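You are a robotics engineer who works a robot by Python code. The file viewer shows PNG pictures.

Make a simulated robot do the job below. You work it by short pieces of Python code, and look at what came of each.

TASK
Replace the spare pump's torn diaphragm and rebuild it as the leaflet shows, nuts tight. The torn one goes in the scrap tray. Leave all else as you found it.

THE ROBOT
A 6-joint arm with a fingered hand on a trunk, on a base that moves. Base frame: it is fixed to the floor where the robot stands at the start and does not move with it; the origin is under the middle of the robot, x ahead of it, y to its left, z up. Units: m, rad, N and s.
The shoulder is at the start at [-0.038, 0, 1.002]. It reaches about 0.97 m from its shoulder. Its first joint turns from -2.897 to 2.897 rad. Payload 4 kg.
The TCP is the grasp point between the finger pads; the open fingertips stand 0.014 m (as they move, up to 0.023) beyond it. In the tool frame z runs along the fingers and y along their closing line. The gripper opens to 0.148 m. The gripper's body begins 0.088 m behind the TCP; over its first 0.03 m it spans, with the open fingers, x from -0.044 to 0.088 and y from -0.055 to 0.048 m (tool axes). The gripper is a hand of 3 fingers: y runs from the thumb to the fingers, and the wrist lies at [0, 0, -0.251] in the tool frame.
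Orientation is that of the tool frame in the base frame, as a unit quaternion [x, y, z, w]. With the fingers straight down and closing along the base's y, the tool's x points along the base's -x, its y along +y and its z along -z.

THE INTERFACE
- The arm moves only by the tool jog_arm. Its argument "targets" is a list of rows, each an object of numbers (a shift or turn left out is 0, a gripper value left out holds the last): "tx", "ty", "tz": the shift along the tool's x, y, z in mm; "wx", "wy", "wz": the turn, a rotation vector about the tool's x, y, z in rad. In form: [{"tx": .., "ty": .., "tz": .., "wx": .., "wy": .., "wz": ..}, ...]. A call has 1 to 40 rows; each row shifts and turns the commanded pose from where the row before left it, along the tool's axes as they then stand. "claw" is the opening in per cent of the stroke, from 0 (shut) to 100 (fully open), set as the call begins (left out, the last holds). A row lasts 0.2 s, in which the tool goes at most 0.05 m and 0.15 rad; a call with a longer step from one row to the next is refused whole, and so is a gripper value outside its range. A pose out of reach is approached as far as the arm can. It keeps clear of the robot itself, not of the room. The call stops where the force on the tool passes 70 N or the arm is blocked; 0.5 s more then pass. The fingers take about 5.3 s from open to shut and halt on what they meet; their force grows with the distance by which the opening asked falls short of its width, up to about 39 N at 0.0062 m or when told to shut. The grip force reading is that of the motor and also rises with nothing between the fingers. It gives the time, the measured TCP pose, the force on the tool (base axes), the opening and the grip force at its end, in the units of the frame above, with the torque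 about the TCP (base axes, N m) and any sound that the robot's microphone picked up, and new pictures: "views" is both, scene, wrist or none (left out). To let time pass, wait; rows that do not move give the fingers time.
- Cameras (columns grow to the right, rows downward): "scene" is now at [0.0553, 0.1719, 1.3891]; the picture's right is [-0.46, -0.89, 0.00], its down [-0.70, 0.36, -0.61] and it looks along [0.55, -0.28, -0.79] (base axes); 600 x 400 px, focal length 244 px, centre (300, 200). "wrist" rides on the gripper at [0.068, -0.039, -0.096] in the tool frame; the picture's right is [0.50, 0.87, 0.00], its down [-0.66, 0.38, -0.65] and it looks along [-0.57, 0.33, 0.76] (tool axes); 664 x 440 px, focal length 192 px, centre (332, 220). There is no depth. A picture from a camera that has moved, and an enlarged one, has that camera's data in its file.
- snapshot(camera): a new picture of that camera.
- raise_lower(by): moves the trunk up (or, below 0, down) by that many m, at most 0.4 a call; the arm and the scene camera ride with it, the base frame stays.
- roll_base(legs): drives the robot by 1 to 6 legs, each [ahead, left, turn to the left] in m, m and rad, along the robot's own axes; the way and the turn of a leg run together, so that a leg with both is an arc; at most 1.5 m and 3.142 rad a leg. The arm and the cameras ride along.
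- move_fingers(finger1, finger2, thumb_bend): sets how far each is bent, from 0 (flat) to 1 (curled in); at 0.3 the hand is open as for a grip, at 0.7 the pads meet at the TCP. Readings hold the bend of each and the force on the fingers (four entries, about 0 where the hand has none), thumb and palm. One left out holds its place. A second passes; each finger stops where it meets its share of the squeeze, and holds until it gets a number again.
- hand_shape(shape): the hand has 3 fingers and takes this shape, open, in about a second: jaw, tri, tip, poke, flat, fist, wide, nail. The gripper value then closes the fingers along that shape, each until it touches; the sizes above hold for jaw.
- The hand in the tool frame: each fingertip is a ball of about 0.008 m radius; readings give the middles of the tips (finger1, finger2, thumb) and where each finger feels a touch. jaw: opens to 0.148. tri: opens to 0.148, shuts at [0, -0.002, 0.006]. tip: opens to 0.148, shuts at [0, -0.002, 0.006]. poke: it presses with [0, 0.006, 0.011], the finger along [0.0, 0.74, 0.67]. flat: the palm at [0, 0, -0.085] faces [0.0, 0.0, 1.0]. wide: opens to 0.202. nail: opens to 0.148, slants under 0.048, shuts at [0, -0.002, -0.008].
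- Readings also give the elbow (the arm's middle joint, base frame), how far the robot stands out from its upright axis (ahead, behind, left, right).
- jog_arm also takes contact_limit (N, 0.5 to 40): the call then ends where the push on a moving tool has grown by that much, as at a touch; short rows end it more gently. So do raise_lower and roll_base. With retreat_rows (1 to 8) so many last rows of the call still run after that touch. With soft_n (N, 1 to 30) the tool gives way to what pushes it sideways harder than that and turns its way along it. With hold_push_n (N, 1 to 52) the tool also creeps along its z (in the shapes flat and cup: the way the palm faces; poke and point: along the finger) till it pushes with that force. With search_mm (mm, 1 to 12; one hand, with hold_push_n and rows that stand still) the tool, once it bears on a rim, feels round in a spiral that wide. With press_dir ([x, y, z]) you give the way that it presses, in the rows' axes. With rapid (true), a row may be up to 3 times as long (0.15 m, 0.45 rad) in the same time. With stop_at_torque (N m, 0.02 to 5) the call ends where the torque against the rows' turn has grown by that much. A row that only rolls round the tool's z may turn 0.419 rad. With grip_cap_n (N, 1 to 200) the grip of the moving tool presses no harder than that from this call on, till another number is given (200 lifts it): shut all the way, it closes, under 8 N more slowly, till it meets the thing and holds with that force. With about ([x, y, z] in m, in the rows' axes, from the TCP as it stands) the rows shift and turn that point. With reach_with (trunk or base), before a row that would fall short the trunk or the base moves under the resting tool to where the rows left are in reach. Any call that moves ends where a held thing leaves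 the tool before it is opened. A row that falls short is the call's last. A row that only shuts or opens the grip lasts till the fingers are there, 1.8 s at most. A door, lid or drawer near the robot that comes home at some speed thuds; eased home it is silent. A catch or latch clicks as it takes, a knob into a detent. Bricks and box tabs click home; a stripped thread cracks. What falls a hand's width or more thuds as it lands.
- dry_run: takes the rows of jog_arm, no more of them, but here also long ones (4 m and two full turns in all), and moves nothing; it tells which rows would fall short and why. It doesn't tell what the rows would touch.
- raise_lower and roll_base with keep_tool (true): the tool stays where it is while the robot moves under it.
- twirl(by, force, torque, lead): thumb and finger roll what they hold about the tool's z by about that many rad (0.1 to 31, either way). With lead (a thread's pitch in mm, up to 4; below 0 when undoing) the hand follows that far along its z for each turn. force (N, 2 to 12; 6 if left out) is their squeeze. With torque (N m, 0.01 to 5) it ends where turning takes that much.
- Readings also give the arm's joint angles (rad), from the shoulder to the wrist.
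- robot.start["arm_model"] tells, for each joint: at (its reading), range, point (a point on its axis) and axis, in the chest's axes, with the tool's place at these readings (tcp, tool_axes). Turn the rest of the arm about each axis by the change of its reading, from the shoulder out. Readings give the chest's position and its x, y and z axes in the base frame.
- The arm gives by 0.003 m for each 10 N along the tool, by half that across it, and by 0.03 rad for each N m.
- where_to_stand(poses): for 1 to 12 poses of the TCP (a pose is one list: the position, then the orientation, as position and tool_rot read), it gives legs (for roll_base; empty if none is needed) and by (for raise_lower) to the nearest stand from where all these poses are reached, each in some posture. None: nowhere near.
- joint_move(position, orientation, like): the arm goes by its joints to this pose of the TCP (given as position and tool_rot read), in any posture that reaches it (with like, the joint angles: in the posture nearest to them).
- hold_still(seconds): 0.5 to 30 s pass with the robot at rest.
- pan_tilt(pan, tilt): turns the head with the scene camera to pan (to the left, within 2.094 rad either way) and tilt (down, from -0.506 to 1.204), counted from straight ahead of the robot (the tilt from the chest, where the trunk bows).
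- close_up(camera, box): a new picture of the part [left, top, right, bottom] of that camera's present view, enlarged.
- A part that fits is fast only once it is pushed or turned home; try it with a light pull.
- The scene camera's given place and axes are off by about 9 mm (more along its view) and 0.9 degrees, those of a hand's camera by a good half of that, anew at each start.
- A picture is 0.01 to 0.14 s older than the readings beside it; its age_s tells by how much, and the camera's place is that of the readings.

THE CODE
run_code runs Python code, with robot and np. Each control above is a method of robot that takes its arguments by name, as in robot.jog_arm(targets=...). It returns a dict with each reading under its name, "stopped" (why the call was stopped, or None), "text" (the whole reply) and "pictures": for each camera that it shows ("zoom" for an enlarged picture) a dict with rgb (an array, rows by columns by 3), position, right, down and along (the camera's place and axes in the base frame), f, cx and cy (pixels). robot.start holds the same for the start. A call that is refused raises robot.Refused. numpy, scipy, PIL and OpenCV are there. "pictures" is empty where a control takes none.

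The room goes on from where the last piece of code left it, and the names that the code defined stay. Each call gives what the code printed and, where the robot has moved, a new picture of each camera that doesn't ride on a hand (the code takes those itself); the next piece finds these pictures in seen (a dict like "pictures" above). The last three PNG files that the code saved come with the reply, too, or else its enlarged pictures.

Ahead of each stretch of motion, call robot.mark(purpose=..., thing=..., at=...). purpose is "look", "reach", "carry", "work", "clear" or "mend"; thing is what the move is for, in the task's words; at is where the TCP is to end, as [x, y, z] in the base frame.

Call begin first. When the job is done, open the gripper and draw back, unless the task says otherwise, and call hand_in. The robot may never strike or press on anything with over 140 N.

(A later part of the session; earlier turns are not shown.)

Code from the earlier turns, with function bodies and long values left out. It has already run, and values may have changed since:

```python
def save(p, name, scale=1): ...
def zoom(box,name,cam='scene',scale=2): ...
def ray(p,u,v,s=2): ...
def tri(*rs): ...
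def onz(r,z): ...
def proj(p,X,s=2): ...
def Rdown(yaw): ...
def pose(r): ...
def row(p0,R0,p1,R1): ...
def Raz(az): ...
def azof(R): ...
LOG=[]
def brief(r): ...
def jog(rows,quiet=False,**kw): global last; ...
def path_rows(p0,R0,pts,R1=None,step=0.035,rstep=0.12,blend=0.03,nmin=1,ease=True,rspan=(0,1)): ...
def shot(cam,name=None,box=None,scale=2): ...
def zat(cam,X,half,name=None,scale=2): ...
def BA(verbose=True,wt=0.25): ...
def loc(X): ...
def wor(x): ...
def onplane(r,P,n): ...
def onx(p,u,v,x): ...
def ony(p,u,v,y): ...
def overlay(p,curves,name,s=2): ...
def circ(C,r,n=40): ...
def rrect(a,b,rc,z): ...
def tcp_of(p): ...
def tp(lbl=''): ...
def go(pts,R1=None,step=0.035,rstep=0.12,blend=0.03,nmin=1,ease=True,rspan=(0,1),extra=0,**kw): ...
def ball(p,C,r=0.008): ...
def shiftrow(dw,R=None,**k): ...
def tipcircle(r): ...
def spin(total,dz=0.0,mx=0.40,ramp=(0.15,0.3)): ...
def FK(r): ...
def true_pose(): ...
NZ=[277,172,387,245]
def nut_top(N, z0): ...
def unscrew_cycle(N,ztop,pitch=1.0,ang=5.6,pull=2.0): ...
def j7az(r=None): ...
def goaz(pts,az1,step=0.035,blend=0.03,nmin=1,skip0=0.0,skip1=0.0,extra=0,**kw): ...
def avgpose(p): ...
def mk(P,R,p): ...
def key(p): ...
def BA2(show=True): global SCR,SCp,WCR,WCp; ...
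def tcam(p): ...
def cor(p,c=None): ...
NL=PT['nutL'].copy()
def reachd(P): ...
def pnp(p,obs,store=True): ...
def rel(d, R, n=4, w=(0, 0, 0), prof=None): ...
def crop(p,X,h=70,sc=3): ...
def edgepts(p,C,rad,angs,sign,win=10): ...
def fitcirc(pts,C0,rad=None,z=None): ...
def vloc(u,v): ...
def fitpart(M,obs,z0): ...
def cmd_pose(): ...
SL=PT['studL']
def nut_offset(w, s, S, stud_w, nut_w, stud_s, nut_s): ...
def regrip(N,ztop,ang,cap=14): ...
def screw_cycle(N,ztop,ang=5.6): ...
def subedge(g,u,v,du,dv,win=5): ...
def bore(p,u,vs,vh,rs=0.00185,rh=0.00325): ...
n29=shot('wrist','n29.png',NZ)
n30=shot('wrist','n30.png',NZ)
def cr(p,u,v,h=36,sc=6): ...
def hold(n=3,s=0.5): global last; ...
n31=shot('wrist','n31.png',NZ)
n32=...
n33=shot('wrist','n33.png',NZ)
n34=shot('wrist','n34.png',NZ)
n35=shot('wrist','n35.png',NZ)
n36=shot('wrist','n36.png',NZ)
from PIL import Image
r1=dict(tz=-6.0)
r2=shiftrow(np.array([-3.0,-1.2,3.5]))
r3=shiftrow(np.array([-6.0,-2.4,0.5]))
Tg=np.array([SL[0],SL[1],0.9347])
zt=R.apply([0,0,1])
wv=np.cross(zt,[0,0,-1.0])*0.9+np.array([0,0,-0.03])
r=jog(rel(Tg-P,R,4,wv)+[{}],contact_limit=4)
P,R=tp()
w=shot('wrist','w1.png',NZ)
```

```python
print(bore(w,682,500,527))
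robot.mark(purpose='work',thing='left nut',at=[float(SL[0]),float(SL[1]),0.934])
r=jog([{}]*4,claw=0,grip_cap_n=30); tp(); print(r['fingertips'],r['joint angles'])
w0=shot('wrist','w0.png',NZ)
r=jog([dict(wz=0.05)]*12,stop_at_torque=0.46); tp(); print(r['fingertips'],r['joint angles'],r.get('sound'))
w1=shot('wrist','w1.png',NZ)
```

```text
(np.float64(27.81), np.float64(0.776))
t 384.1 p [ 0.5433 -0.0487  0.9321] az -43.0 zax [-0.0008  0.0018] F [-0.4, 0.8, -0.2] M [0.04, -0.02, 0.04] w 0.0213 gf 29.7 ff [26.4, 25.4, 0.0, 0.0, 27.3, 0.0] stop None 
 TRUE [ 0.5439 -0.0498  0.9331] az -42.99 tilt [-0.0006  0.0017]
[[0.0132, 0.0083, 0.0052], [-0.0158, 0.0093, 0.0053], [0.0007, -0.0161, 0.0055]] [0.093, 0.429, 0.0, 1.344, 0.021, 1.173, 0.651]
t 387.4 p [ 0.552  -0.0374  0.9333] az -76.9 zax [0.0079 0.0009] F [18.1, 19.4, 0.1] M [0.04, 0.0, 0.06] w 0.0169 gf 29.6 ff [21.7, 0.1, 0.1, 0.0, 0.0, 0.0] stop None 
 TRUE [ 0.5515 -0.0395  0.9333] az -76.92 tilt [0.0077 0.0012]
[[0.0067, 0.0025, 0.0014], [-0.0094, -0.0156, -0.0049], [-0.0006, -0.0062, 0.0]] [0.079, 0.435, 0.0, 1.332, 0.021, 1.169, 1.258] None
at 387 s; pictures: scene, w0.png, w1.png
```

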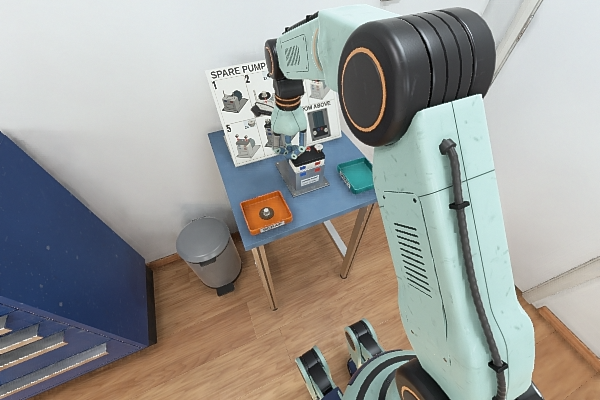

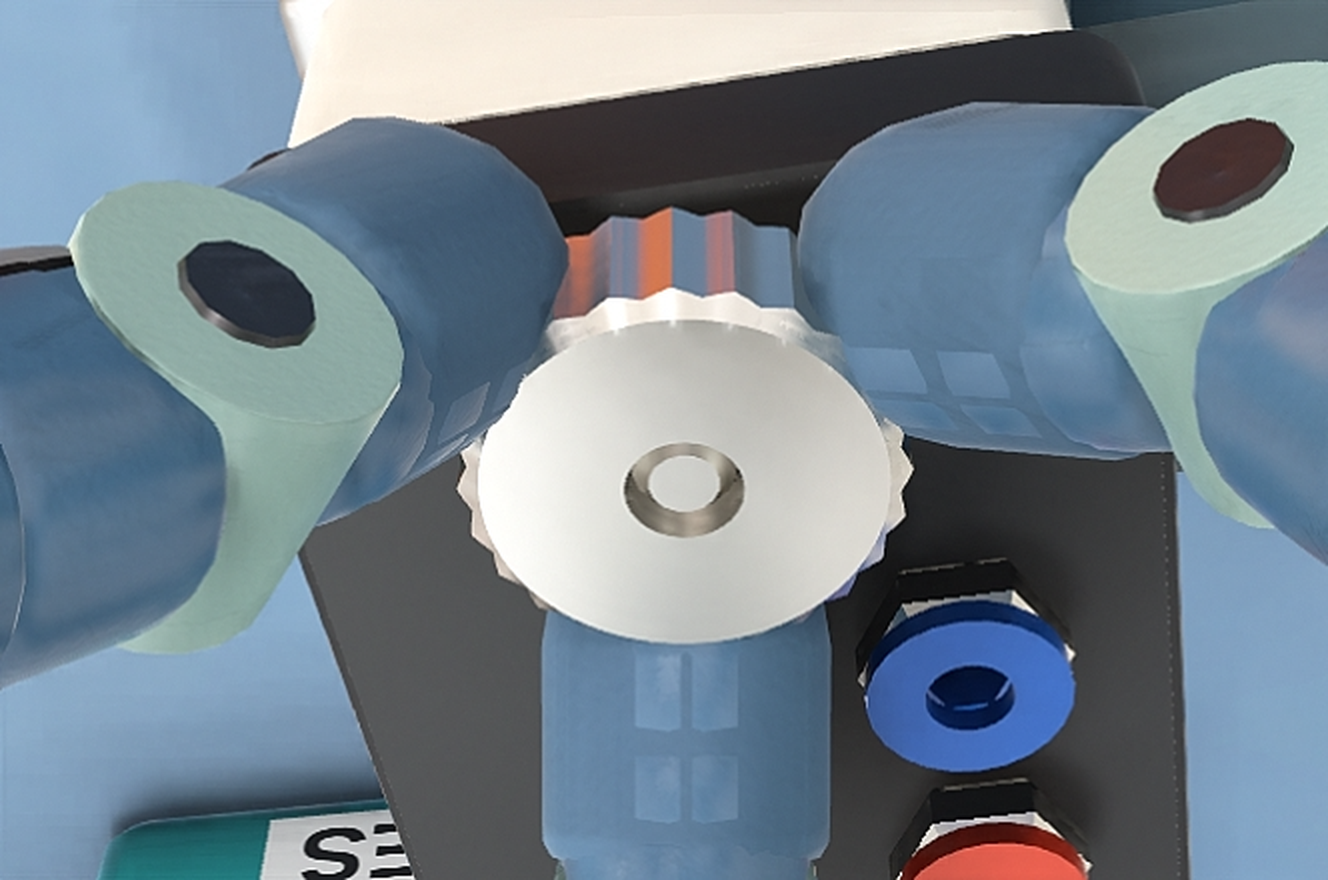

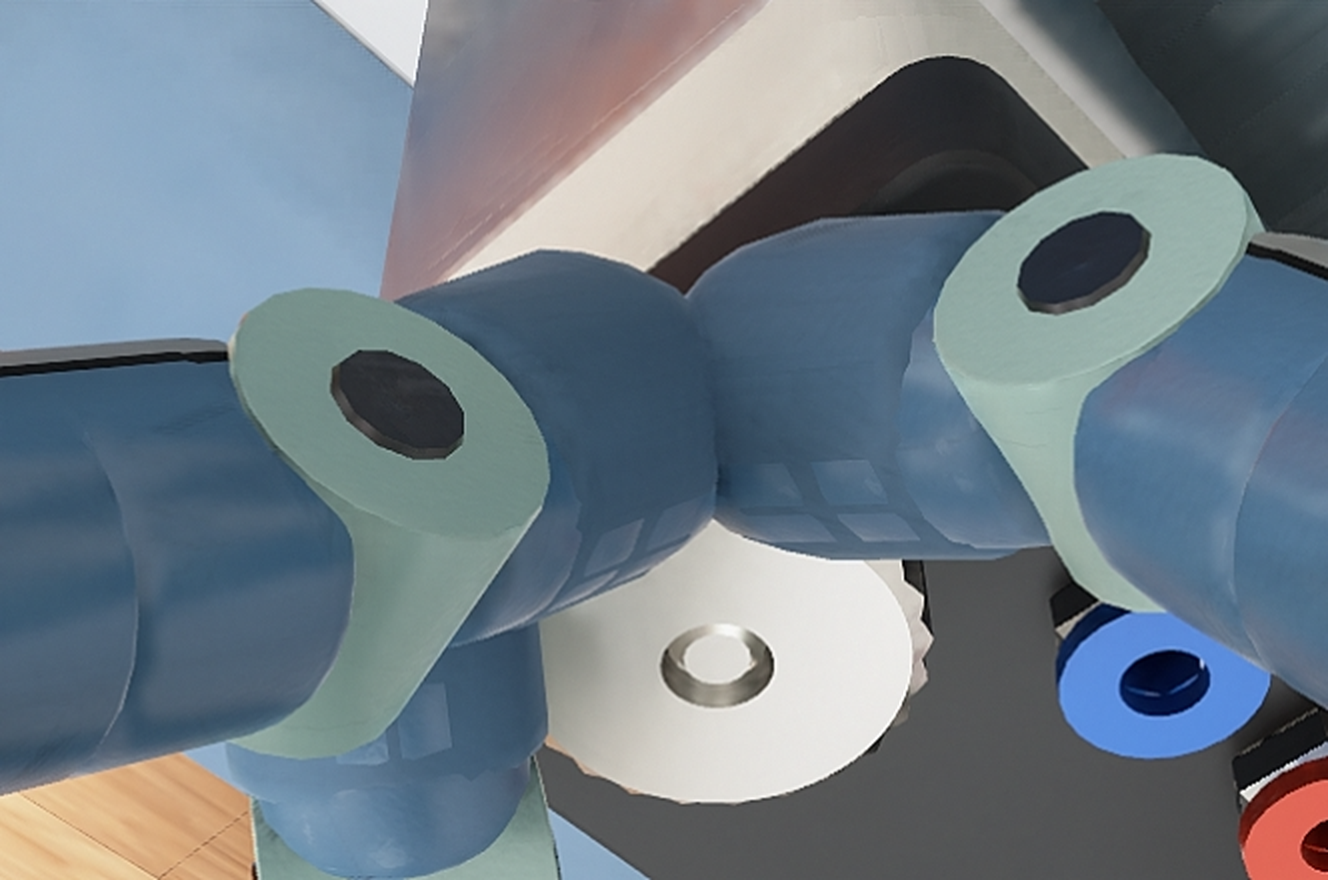

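```python
robot.mark(purpose='mend',thing='left nut',at=[float(SL[0]),float(SL[1]),0.935])
r=jog([{},dict(tz=-1.0),dict(tz=-1.0),{},{}],claw=26)
P,R=tp(); print((P-SL)*1000,r['fingertips'],r['joint angles'],r['robot x, y, heading'],r.get('sound'))
w=shot('wrist','w1.png',NZ); s=zat('scene',NL,50,'s1.png')
```

```text
t 392.4 p [ 0.5437 -0.0496  0.9344] az -77.3 zax [-0.0015 -0.0042] F [0.2, 0.5, 0.5] M [-0.01, -0.02, -0.01] w 0.0375 gf 0.1 ff [0.1, 0.0, 0.0, 0.0, 0.0, 0.0] stop None 
 TRUE [ 0.5437 -0.0499  0.9349] az -77.24 tilt [-0.0005 -0.0026]
[0.1784 0.0902 1.3867] [[0.0241, 0.0137, 0.0059], [-0.0225, 0.0134, 0.0063], [-0.0004, -0.0279, 0.0061]] [0.091, 0.428, 0.0, 1.342, 0.016, 1.176, 1.253] [0.0016, 0.0011, 0.0] None
at 392 s; pictures: scene, w1.png, s1.png
```

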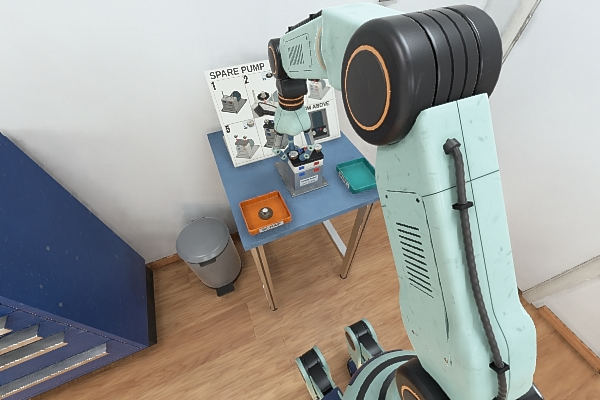

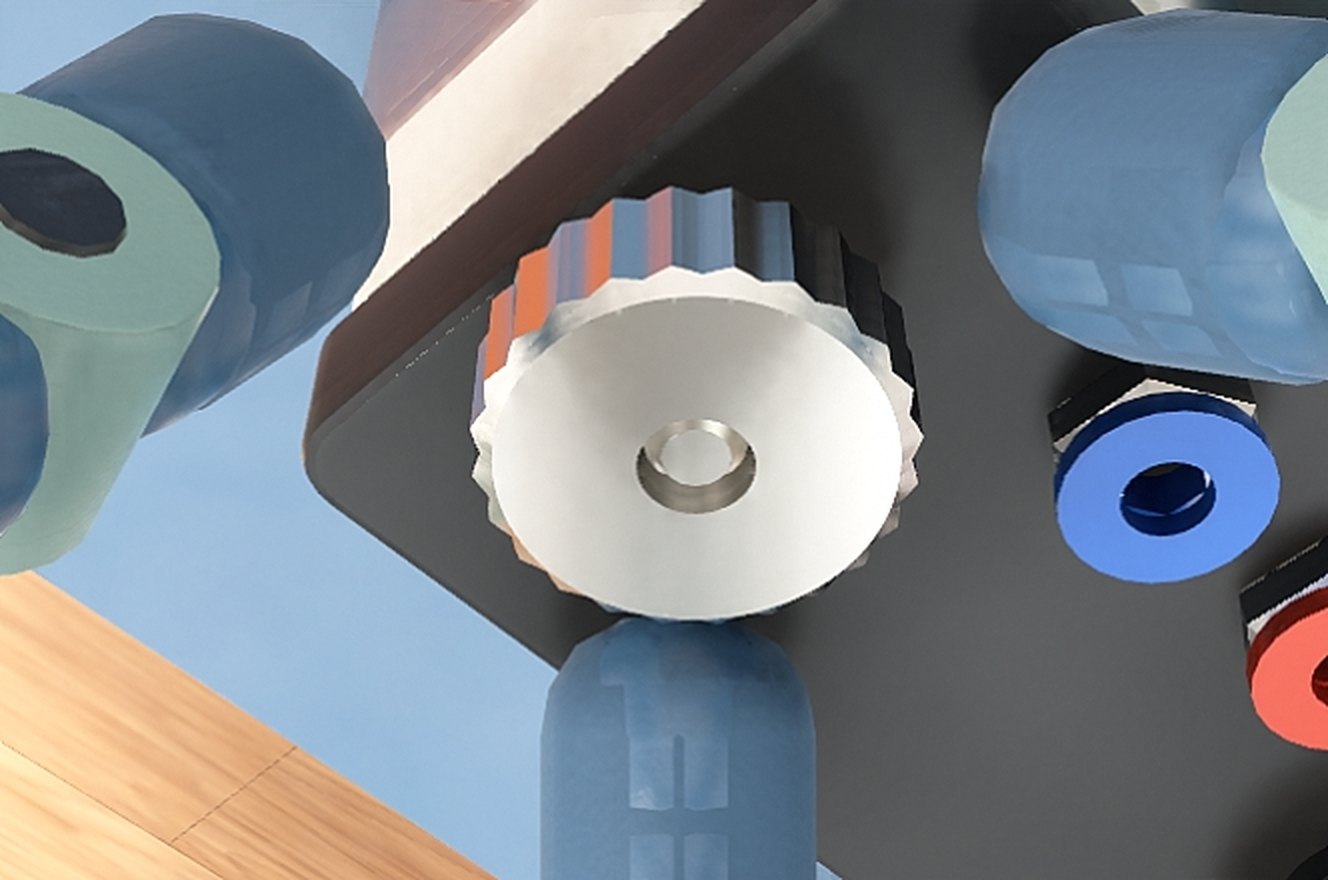

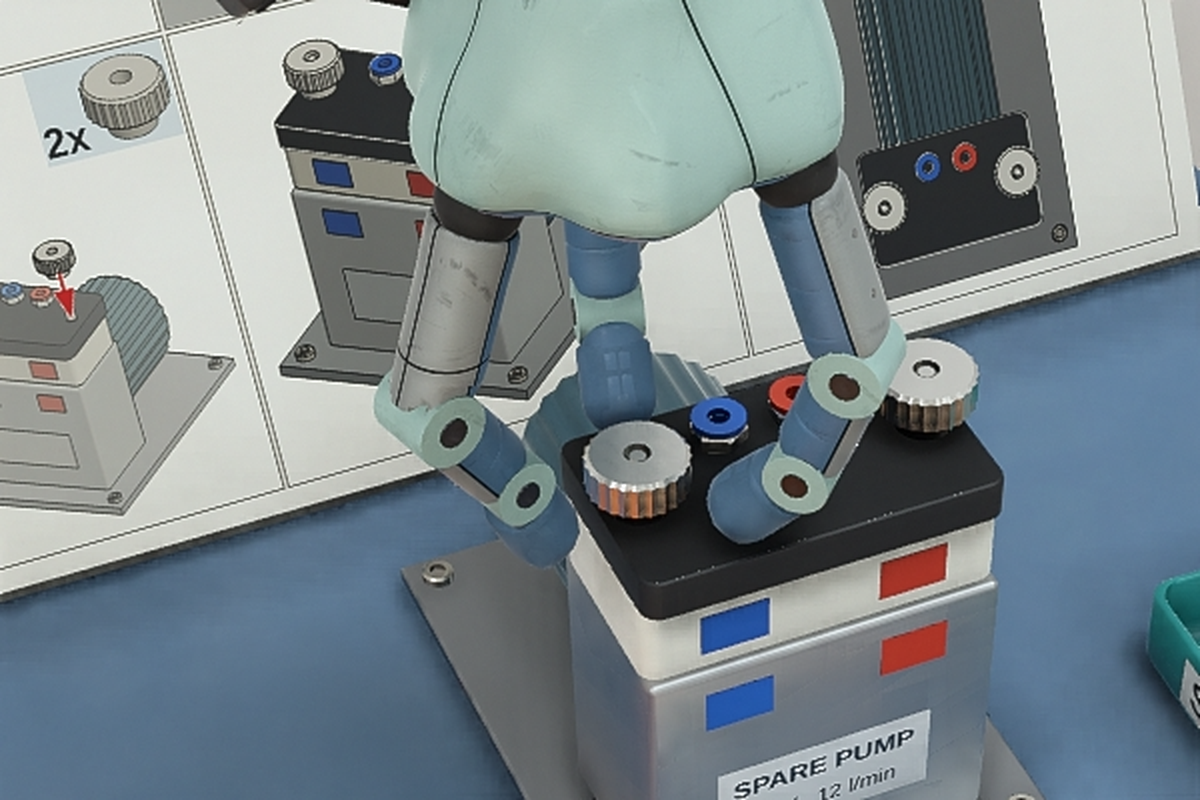

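```python
robot.mark(purpose='work',thing='left nut',at=[float(SL[0]),float(SL[1]),0.935])
r=jog([{}]*3,claw=0,grip_cap_n=30); print(r['fingertips'],r['joint angles'])
w0=shot('wrist','w0.png',NZ)
r=jog([dict(wz=0.04)]*4,stop_at_torque=0.36); tp(); print(r['fingertips'],r['joint angles'],r.get('sound'))
w1=shot('wrist','w1.png',NZ)
if r['moment'][2]>=0.36:
    robot.mark(purpose='clear',thing='left nut',at=[0.42,-0.15,1.02])
    r=jog([{}],claw=26); print(r['fingertips'])
```

```text
t 394.8 p [ 0.5436 -0.0495  0.9339] az -77.1 zax [-0.0035 -0.0044] F [-1.9, 1.3, 0.1] M [0.03, 0.0, 0.07] w 0.0189 gf 29.6 ff [20.0, 21.3, 0.0, 0.1, 23.2, 0.0] stop None 
[[0.0148, 0.0075, 0.0052], [-0.0136, 0.0091, 0.0064], [-0.0003, -0.0166, 0.006]] [0.091, 0.428, 0.0, 1.342, 0.017, 1.178, 1.251]
t 395.9 p [ 0.5428 -0.0493  0.935 ] az -86.0 zax [-0.0079 -0.0023] F [-4.5, 0.6, -0.4] M [0.02, 0.05, 0.22] w 0.0189 gf 29.5 ff [29.5, 26.0, 0.0, 0.1, 31.5, 0.1] stop None 
 TRUE [ 0.5429 -0.0495  0.9349] az -86.02 tilt [-0.0067 -0.0008]
[[0.0171, 0.0066, 0.0052], [-0.0129, 0.0096, 0.0044], [-0.0001, -0.016, 0.0053]] [0.091, 0.429, 0.0, 1.339, 0.017, 1.183, 1.405] None
at 396 s; pictures: scene, w0.png, w1.png
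```

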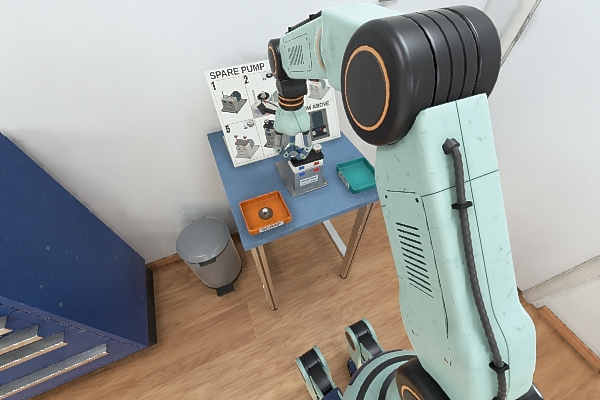

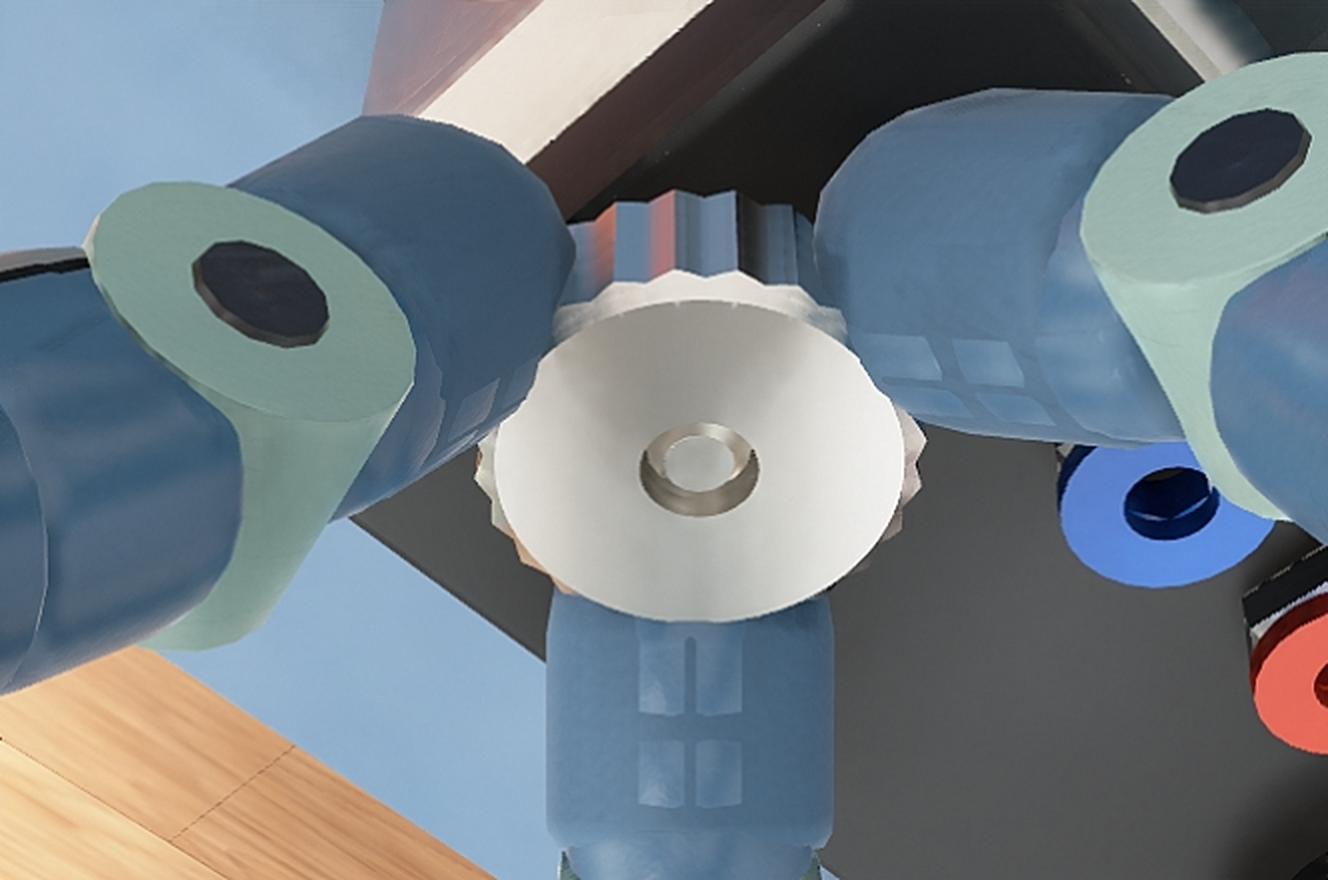

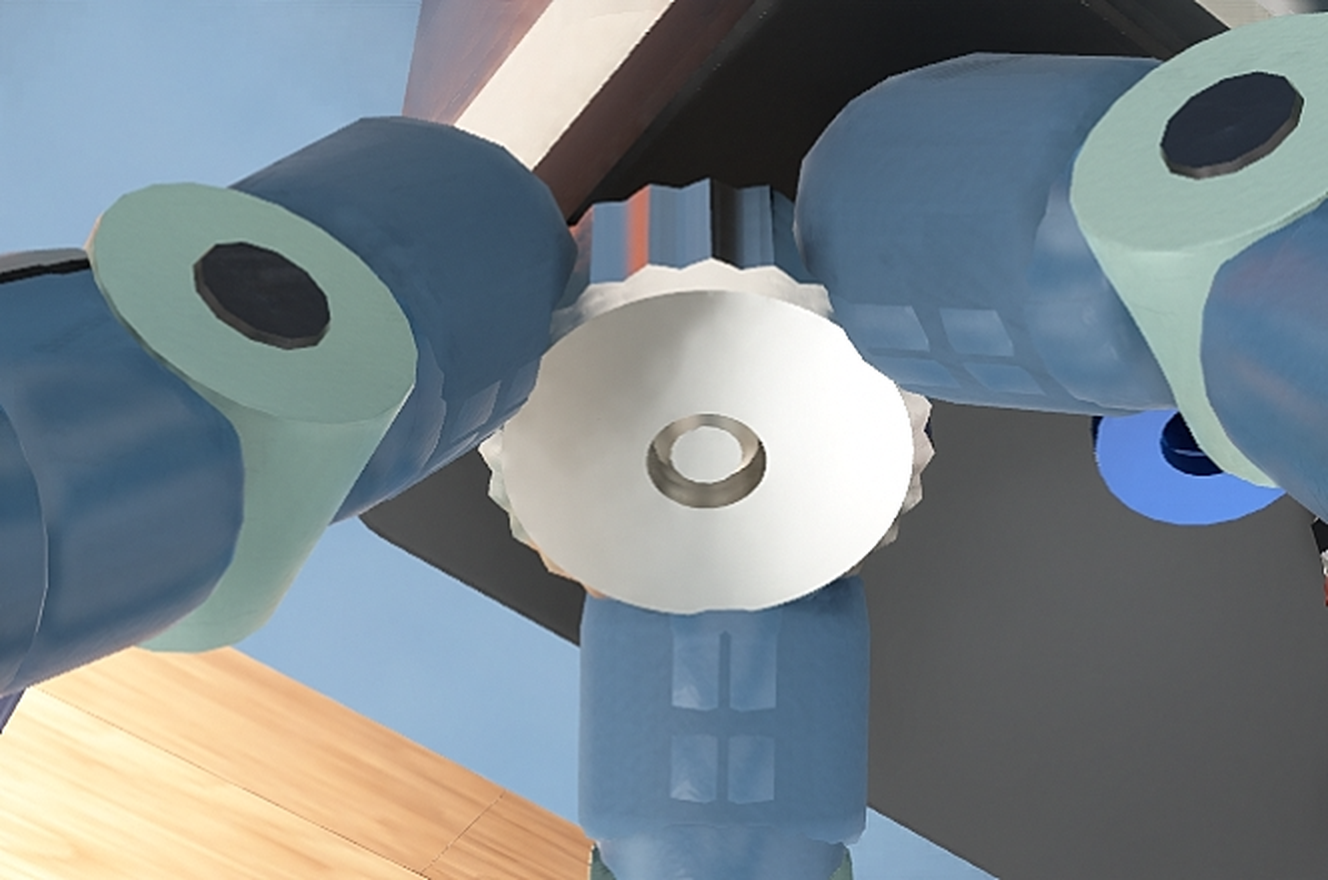

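```python
def walk(name,o,depth=0):
    if isinstance(o,dict) and 'rgb' in o:
        t=o.get('tcp'); 
        try: print(name,o.get('cam'),np.asarray(o['rgb']).shape,round(o['f']),np.round(t[0],4),round(azof(t[1]),1),np.round(o['tips']*1000,1).tolist())
        except Exception as e: pass
    elif isinstance(o,(list,tuple)) and depth<1 and len(o)<50:
        for i,x in enumerate(o): walk(f'{name}[{i}]',x,depth+1)
for k,v in list(globals().items()):
    if not k.startswith('_'): walk(k,v)
import os,glob,time
for f in sorted(glob.glob('*.png'),key=os.path.getmtime)[-25:]: print(f,round(time.time()-os.path.getmtime(f)))
print(os.getcwd())
for L in LOG:
    if L.get('moment') is not None and L['t']<140 and L['grip_force']>3: print(L['t'],L['position'],L['moment'],L['joint angles'][-1],L['force'],L['grip_force'],L['stopped'] and L['stopped'][:60])
```

```text
, 664, 3) 707 [ 0.5407 -0.0847  0.9415] -3.5 [[19.1, 11.0, 6.6], [-19.0, 10.9, 5.4], [0.2, -21.5, 6.0]]
se8 scene (400, 600, 3) 1467 [ 0.5407 -0.0847  0.9415] -3.5 [[19.1, 11.0, 6.6], [-19.0, 10.9, 5.4], [0.2, -21.5, 6.0]]
v6 wrist (440, 664, 3) 424 [0.6233 0.0556 0.8177] -3.2 [[45.8, 27.0, 6.7], [-45.7, 27.1, 5.9], [-0.8, -53.8, 5.9]]
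v7 wrist (440, 664, 3) 424 [0.6253 0.0587 0.8174] -3.2 [[28.1, 17.7, 5.6], [-26.9, 18.4, 4.8], [0.2, -44.4, 6.6]]
v8 wrist (440, 664, 3) 424 [ 0.5552 -0.0863  0.9593] -3.2 [[28.4, 17.1, 5.6], [-27.5, 18.0, 5.5], [-0.3, -45.1, 5.8]]
sv8 scene (400, 600, 3) 1467 [ 0.5552 -0.0863  0.9593] -3.2 [[28.4, 17.1, 5.6], [-27.5, 18.0, 5.5], [-0.3, -45.1, 5.8]]
v9 wrist (440, 664, 3) 424 [ 0.5554 -0.0896  0.9417] -3.6 [[29.2, 17.7, 4.8], [-27.3, 18.3, 5.0], [-0.3, -45.1, 5.8]]
sv9 scene (400, 600, 3) 1466 [ 0.5554 -0.0896  0.9417] -3.6 [[29.2, 17.7, 4.8], [-27.3, 18.3, 5.0], [-0.3, -45.1, 5.8]]
v10 wrist (440, 664, 3) 424 [ 0.556  -0.087   0.9016] -3.6 [[27.8, 16.5, 5.6], [-28.0, 18.3, 5.7], [-0.3, -45.1, 5.8]]
sv10 scene (400, 600, 3) 1467 [ 0.556  -0.087   0.9016] -3.6 [[27.8, 16.5, 5.6], [-28.0, 18.3, 5.7], [-0.3, -45.1, 5.8]]
sv11 scene (400, 600, 3) 1467 [ 0.556  -0.087   0.9016] -3.6 [[48.1, 28.5, 5.8], [-47.8, 27.7, 5.8], [0.2, -56.0, 6.2]]
c6 wrist (440, 664, 3) 424 [ 0.446  -0.0864  0.8243] -3.6 [[48.1, 28.5, 5.8], [-47.8, 27.7, 5.8], [0.6, -54.5, 6.0]]
c7 wrist (440, 664, 3) 424 [ 0.4471 -0.0845  0.815 ] -3.6 [[31.2, 19.9, 4.5], [-31.6, 19.6, 4.8], [0.3, -47.4, 6.2]]
c8 wrist (440, 664, 3) 424 [ 0.5574 -0.0869  0.9564] -3.1 [[32.3, 19.8, 5.4], [-32.4, 19.1, 5.1], [-0.2, -48.5, 6.2]]
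sc8 scene (400, 600, 3) 1466 [ 0.5574 -0.0869  0.9564] -3.1 [[32.3, 19.8, 5.4], [-32.4, 19.1, 5.1], [-0.2, -48.5, 6.2]]
c9 wrist (440, 664, 3) 424 [ 0.5562 -0.0863  0.9408] -2.9 [[32.3, 19.8, 5.4], [-32.4, 19.1, 5.1], [-0.2, -48.5, 6.2]]
sc9 scene (400, 600, 3) 1467 [ 0.5562 -0.0863  0.9408] -2.9 [[32.3, 19.8, 5.4], [-32.4, 19.1, 5.1], [-0.2, -48.5, 6.2]]
c10 wrist (440, 664, 3) 424 [ 0.5568 -0.0867  0.9218] -3.0 [[32.0, 19.2, 5.3], [-32.4, 19.1, 5.1], [-0.2, -48.5, 6.2]]
sc10 scene (400, 600, 3) 1467 [ 0.5568 -0.0867  0.9218] -3.0 [[32.0, 19.2, 5.3], [-32.4, 19.1, 5.1], [-0.2, -48.5, 6.2]]
sc11 scene (400, 600, 3) 1466 [ 0.5589 -0.0854  0.9541] -3.1 [[49.2, 28.6, 6.4], [-49.1, 28.2, 6.7], [-0.6, -56.5, 6.1]]
n20 wrist (440, 664, 3) 1155 [ 0.6025 -0.2146  0.8357] 141.8 [[24.4, 12.7, 5.5], [-23.6, 14.2, 5.7], [0.0, -28.0, 6.4]]
n21 wrist (440, 664, 3) 1155 [ 0.6025 -0.2097  0.8167] 141.8 [[24.4, 12.7, 5.5], [-23.6, 14.2, 5.7], [0.0, -28.0, 6.4]]
n22 wrist (440, 664, 3) 1155 [ 0.6025 -0.2097  0.8167] 141.8 [[15.0, 8.7, 6.0], [-15.0, 9.3, 5.8], [-0.3, -17.1, 6.3]]
n23 wrist (440, 664, 3) 578 [ 0.5417 -0.1258  0.9552] 144.8 [[14.3, 8.5, 5.6], [-14.9, 8.8, 5.0], [-0.3, -17.1, 6.3]]
s23 scene (400, 600, 3) 1466 [ 0.5417 -0.1258  0.9552] 144.8 [[14.3, 8.5, 5.6], [-14.9, 8.8, 5.0], [-0.3, -17.1, 6.3]]
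n24 wrist (440, 664, 3) 578 [ 0.5384 -0.1254  0.9527] 144.8 [[14.3, 8.5, 5.6], [-14.9, 8.8, 5.0], [-0.3, -17.1, 6.3]]
s24 scene (400, 600, 3) 1467 [ 0.5384 -0.1254  0.9527] 144.8 [[14.3, 8.5, 5.6], [-14.9, 8.8, 5.0], [-0.3, -17.1, 6.3]]
n25 wrist (440, 664, 3) 1155 [ 0.5387 -0.1261  0.9389] 144.8 [[14.3, 8.5, 5.6], [-15.1, 8.2, 4.8], [-0.3, -17.1, 6.3]]
s25 scene (400, 600, 3) 1467 [ 0.5387 -0.1261  0.9389] 144.8 [[14.3, 8.5, 5.6], [-15.1, 8.2, 4.8], [-0.3, -17.1, 6.3]]
n26 wrist (440, 664, 3) 1155 [ 0.5393 -0.1246  0.9373] -176.0 [[14.3, 8.5, 5.6], [-14.9, 8.8, 4.3], [-0.3, -17.1, 6.3]]
n27 wrist (440, 664, 3) 1155 [ 0.5393 -0.1248  0.9349] -176.1 [[14.5, 7.6, 4.5], [-15.8, 8.9, 5.9], [0.2, -16.6, 5.8]]
s27 scene (400, 600, 3) 1466 [ 0.5393 -0.1248  0.9349] -176.1 [[14.5, 7.6, 4.5], [-15.8, 8.9, 5.9], [0.2, -16.6, 5.8]]
n28 wrist (440, 664, 3) 1155 [ 0.5406 -0.1252  0.937 ] 84.5 [[15.2, 9.5, 4.9], [-13.2, 8.3, 6.2], [-0.1, -18.1, 6.9]]
n29 wrist (440, 664, 3) 1155 [ 0.5387 -0.1261  0.9357] -89.0 [[15.1, 9.2, 4.8], [-14.7, 7.7, 5.6], [-0.5, -17.1, 5.4]]
n30 wrist (440, 664, 3) 1155 [ 0.5382 -0.1253  0.9372] -145.0 [[14.7, 7.3, 5.2], [-14.0, 8.0, 5.5], [0.2, -17.6, 5.2]]
n31 wrist (440, 664, 3) 1155 [ 0.5385 -0.1252  0.9373] -179.4 [[15.1, 7.7, 5.1], [-14.0, 8.0, 5.5], [0.1, -17.1, 6.2]]
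n32 wrist (440, 664, 3) 1155 [ 0.5386 -0.1251  0.9373] 176.5 [[15.1, 7.7, 5.1], [-14.6, 9.4, 6.1], [0.1, -17.1, 6.2]]
n33 wrist (440, 664, 3) 1155 [ 0.5381 -0.1255  0.9374] -35.0 [[14.7, 9.0, 5.1], [-13.8, 9.0, 5.5], [-0.1, -15.9, 4.3]]
n34 wrist (440, 664, 3) 1155 [ 0.538  -0.1253  0.937 ] -65.3 [[15.1, 7.9, 5.1], [-12.6, 9.6, 4.5], [-0.1, -15.9, 4.3]]
n35 wrist (440, 664, 3) 1155 [ 0.538  -0.1249  0.9377] -88.4 [[14.6, 9.9, 5.6], [-14.2, 10.1, 4.9], [-0.1, -15.9, 4.3]]
n36 wrist (440, 664, 3) 1155 [ 0.538  -0.1251  0.9377] -89.1 [[23.3, 14.2, 5.9], [-24.4, 13.7, 5.7], [-0.2, -27.5, 5.9]]
n40 wrist (440, 664, 3) 1155 [ 0.6001 -0.2824  0.8343] 129.6 [[23.3, 14.2, 5.9], [-22.4, 13.8, 6.0], [-0.2, -27.5, 5.9]]
s40 scene (400, 600, 3) 1466 [ 0.6001 -0.2824  0.8343] 129.6 [[23.3, 14.2, 5.9], [-22.4, 13.8, 6.0], [-0.2, -27.5, 5.9]]
w wrist (440, 664, 3) 1155 [ 0.5437 -0.0496  0.9344] -77.3 [[24.1, 13.7, 5.9], [-22.5, 13.4, 6.3], [-0.4, -27.9, 6.1]]
s scene (400, 600, 3) 1467 [ 0.5437 -0.0496  0.9344] -77.3 [[24.1, 13.7, 5.9], [-22.5, 13.4, 6.3], [-0.4, -27.9, 6.1]]
n23.png 858
s23.png 856
n24.png 830
s24.png 827
n25.png 809
s25.png 807
n26.png 789
n27.png 726
s27.png 725
n28.png 683
n29.png 666
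n30.png 639
cmp.png 618
n31.png 564
n32.png 534
n33.png 497
n34.png 487
n35.png 457
n36.png 438
n40.png 427
s40.png 425
c1.png 348
s1.png 41
w0.png 24
w1.png 18
/workdir/runs/start0
9.8 [0.5392, -0.1232, 0.9365] [0.01, -0.02, 0.02] -0.682 [-3.1, 2.8, -1.4] 37.4 None
11.4 [0.5374, -0.1249, 0.936] [0.0, 0.01, -0.05] -1.728 [-7.2, -0.3, 0.8] 36.8 None
19.4 [0.5394, -0.1249, 0.9354] [-0.03, 0.01, -0.07] 2.868 [0.3, 0.2, -0.2] 10.3 None
23.0 [0.5385, -0.1256, 0.9359] [-0.05, 0.0, 0.0] -2.733 [2.1, -1.9, -1.8] 14.3 None
29.1 [0.5399, -0.1253, 0.9381] [-0.02, -0.01, 0.0] 2.866 [0.3, -1.5, -0.1] 10.1 None
32.8 [0.5397, -0.1266, 0.9409] [-0.03, 0.03, 0.02] -2.74 [-1.8, -2.0, -4.0] 14.5 None
39.2 [0.5397, -0.1243, 0.94] [-0.03, 0.0, 0.0] 2.871 [0.4, -0.4, 1.1] 10.0 None
43.0 [0.5405, -0.1252, 0.9407] [-0.03, 0.01, -0.03] -2.73 [-0.2, -0.3, -3.2] 13.7 None
49.3 [0.5399, -0.1244, 0.9376] [-0.01, -0.01, -0.02] 2.864 [0.8, -0.1, -0.5] 11.2 None
53.1 [0.5395, -0.124, 0.9383] [-0.02, -0.02, -0.03] -2.731 [1.3, -2.8, -6.1] 13.7 None
63.1 [0.5399, -0.1246, 0.9436] [0.01, -0.05, 0.03] -2.731 [1.9, -1.7, -0.2] 10.4 None
64.2 [0.5388, -0.1243, 0.9583] [-0.01, 0.03, -0.03] -2.73 [-0.1, -1.1, -0.1] 9.5 None
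66.7 [0.6077, -0.2131, 0.8267] [0.02, 0.0, 0.0] -2.822 [-0.3, 0.2, 0.3] 10.0 None
68.8 [0.6066, -0.2117, 0.817] [0.04, -0.01, -0.02] -2.82 [1.1, 0.2, 1.6] 11.3 stopped in row 8: the force on the tool changed by as much a
81.1 [0.5441, -0.0492, 0.9355] [0.02, -0.03, 0.03] 2.869 [-0.1, 1.5, -0.3] 24.4 None
85.2 [0.543, -0.0489, 0.9375] [0.0, -0.02, 0.0] -2.733 [-2.7, -1.7, -3.9] 24.4 None
92.3 [0.5451, -0.0489, 0.9366] [-0.03, 0.0, 0.0] 2.871 [-0.8, 0.3, -0.4] 9.8 None
96.2 [0.5434, -0.0499, 0.9384] [-0.06, -0.01, -0.02] -2.733 [-2.3, -1.6, -1.4] 13.8 None
105.6 [0.543, -0.0504, 0.9378] [0.0, -0.02, 0.01] -2.74 [4.0, -1.5, -2.0] 13.5 None
112.5 [0.5436, -0.0506, 0.9388] [0.02, -0.02, 0.0] 2.868 [0.6, -0.1, 0.0] 14.1 None
116.2 [0.5438, -0.0493, 0.9403] [-0.02, 0.03, 0.02] -2.731 [-2.5, 0.3, -6.7] 13.2 None
122.8 [0.5426, -0.0482, 0.9382] [-0.01, -0.02, 0.0] 2.869 [-0.3, 0.5, -0.4] 10.2 None
126.5 [0.5434, -0.049, 0.9429] [0.0, -0.02, 0.01] -2.731 [0.2, 0.3, -0.8] 14.1 None
127.5 [0.5422, -0.0486, 0.9586] [-0.02, 0.01, 0.03] -2.728 [0.6, -0.5, 0.0] 14.0 None
131.0 [0.5995, -0.2837, 0.8259] [0.0, 0.02, -0.01] -2.721 [-0.3, -1.0, 0.2] 14.1 None
133.2 [0.6008, -0.2814, 0.8163] [-0.01, -0.01, 0.0] -2.719 [1.0, 0.0, 1.2] 14.2 stopped in row 9: the force on the tool changed by as much a
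at 396 s; pictures: none, as the robot has not moved
```

```python
ims=[np.asarray(p['rgb']) for p in (n29,n30,n31,n32,n33,n34,n35,n36)]
Image.fromarray(np.vstack([np.hstack(ims[0:2]),np.hstack(ims[2:4])]).astype('uint8')).save('m1.png')
Image.fromarray(np.vstack([np.hstack(ims[4:6]),np.hstack(ims[6:8])]).astype('uint8')).save('m2.png')
```

```text
at 396 s; pictures: m1.png, m2.png
```

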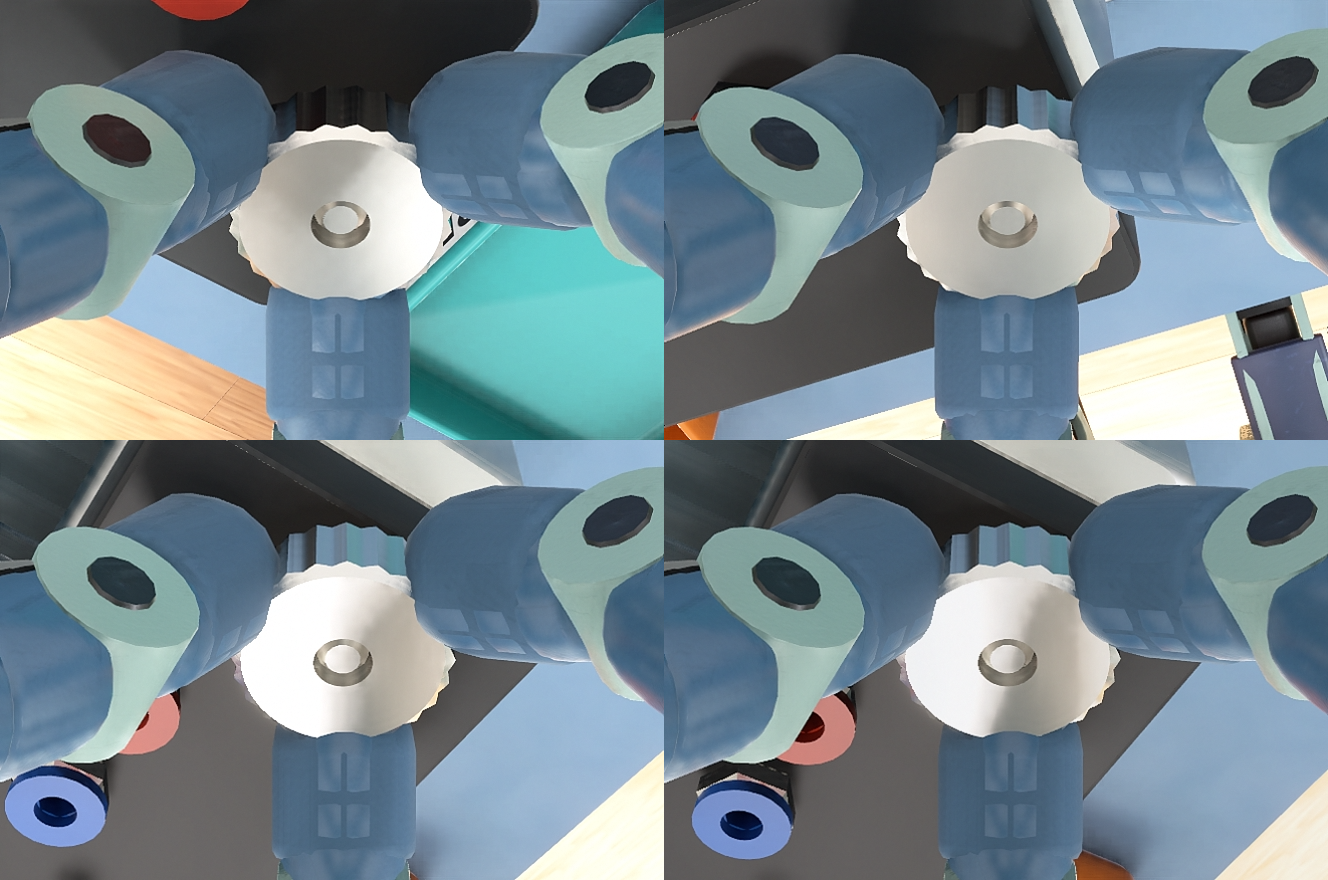

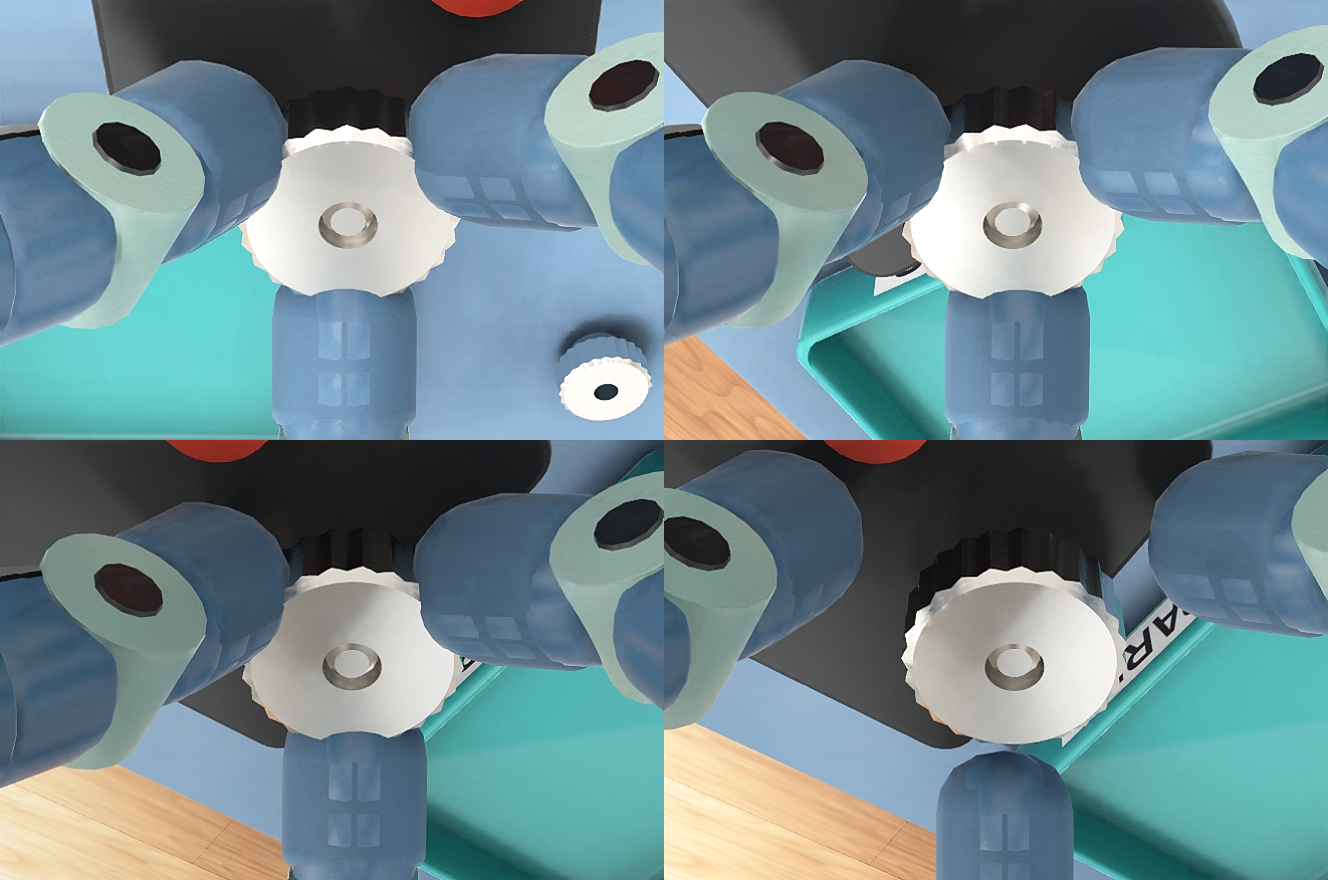

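```python
robot.mark(purpose='mend',thing='left nut',at=[float(SL[0]),float(SL[1]),0.9376])
rows=[{},{}]+[dict(wz=-0.14,tz=-0.45)]*6+[{}]
r=jog(rows,claw=26); P,R=tp(); e=(np.array([SL[0],SL[1],0.9377])-P)*1000; print(e)
w=shot('wrist','w1.png',NZ)
```

```text
t 399.6 p [ 0.5445 -0.0494  0.9382] az -38.2 zax [-0.0009 -0.0027] F [-0.9, 1.2, 0.1] M [-0.02, 0.04, 0.0] w 0.0383 gf 0.0 ff [0.0, 0.0, 0.1, 0.0, 0.0, 0.0] stop None 
 TRUE [ 0.5448 -0.0494  0.9386] az -38.15 tilt [-0.0014 -0.0027]
[-1.3355 -0.5367 -0.8944]
at 400 s; pictures: scene, w1.png
```

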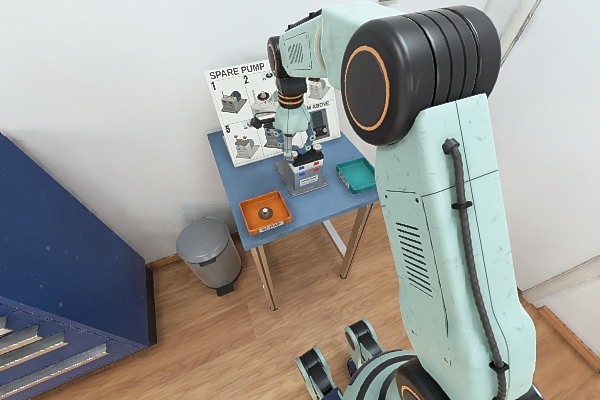

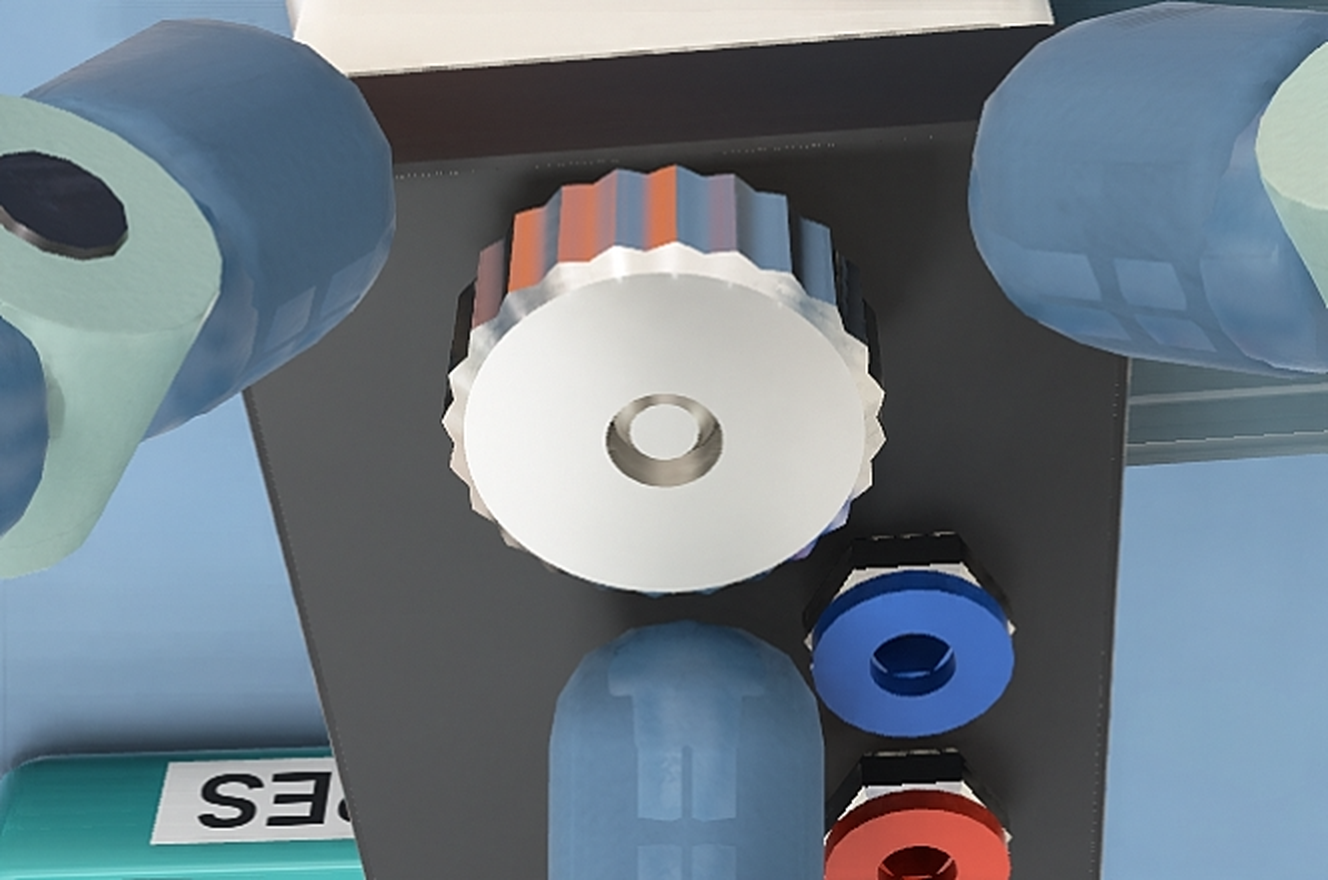

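```python
robot.mark(purpose='work',thing='left nut',at=[float(SL[0]),float(SL[1]),0.9376])
r=jog([shiftrow(e*0.8),{},{},{}],claw=0,grip_cap_n=30); P,R=tp(); print(r['fingertips'],r['joint angles'])
w0=shot('wrist','w0.png',NZ)
r=jog([dict(wz=0.05)]*3,stop_at_torque=0.42); tp(); print(r['fingertips'],r['joint angles'],r.get('sound'))
w1=shot('wrist','w1.png',NZ)
```

```text
t 401.4 p [ 0.5423 -0.0489  0.9361] az -38.3 zax [-0.0027 -0.0035] F [-2.9, 0.7, -1.8] M [-0.02, 0.02, -0.01] w 0.0205 gf 30.0 ff [25.3, 26.4, 0.1, 0.0, 29.3, 0.1] stop None 
 TRUE [ 0.5432 -0.0498  0.9367] az -38.26 tilt [-0.003  -0.0026]
[[0.0156, 0.0088, 0.0051], [-0.015, 0.0081, 0.004], [-0.0004, -0.0164, 0.005]] [0.091, 0.428, 0.0, 1.337, 0.016, 1.183, 0.572]
t 402.3 p [ 0.5416 -0.0499  0.9359] az -46.7 zax [-0.0067 -0.0048] F [-4.3, 0.4, -3.1] M [0.01, 0.01, 0.07] w 0.0205 gf 30.4 ff [28.4, 25.2, 0.0, 0.1, 31.3, 0.0] stop None 
 TRUE [ 0.5424 -0.0504  0.9369] az -46.62 tilt [-0.0072 -0.0048]
[[0.0164, 0.0073, 0.0056], [-0.0129, 0.0094, 0.0047], [-0.0004, -0.0164, 0.005]] [0.091, 0.429, 0.0, 1.335, 0.014, 1.189, 0.719] None
at 402 s; pictures: scene, w0.png, w1.png
```

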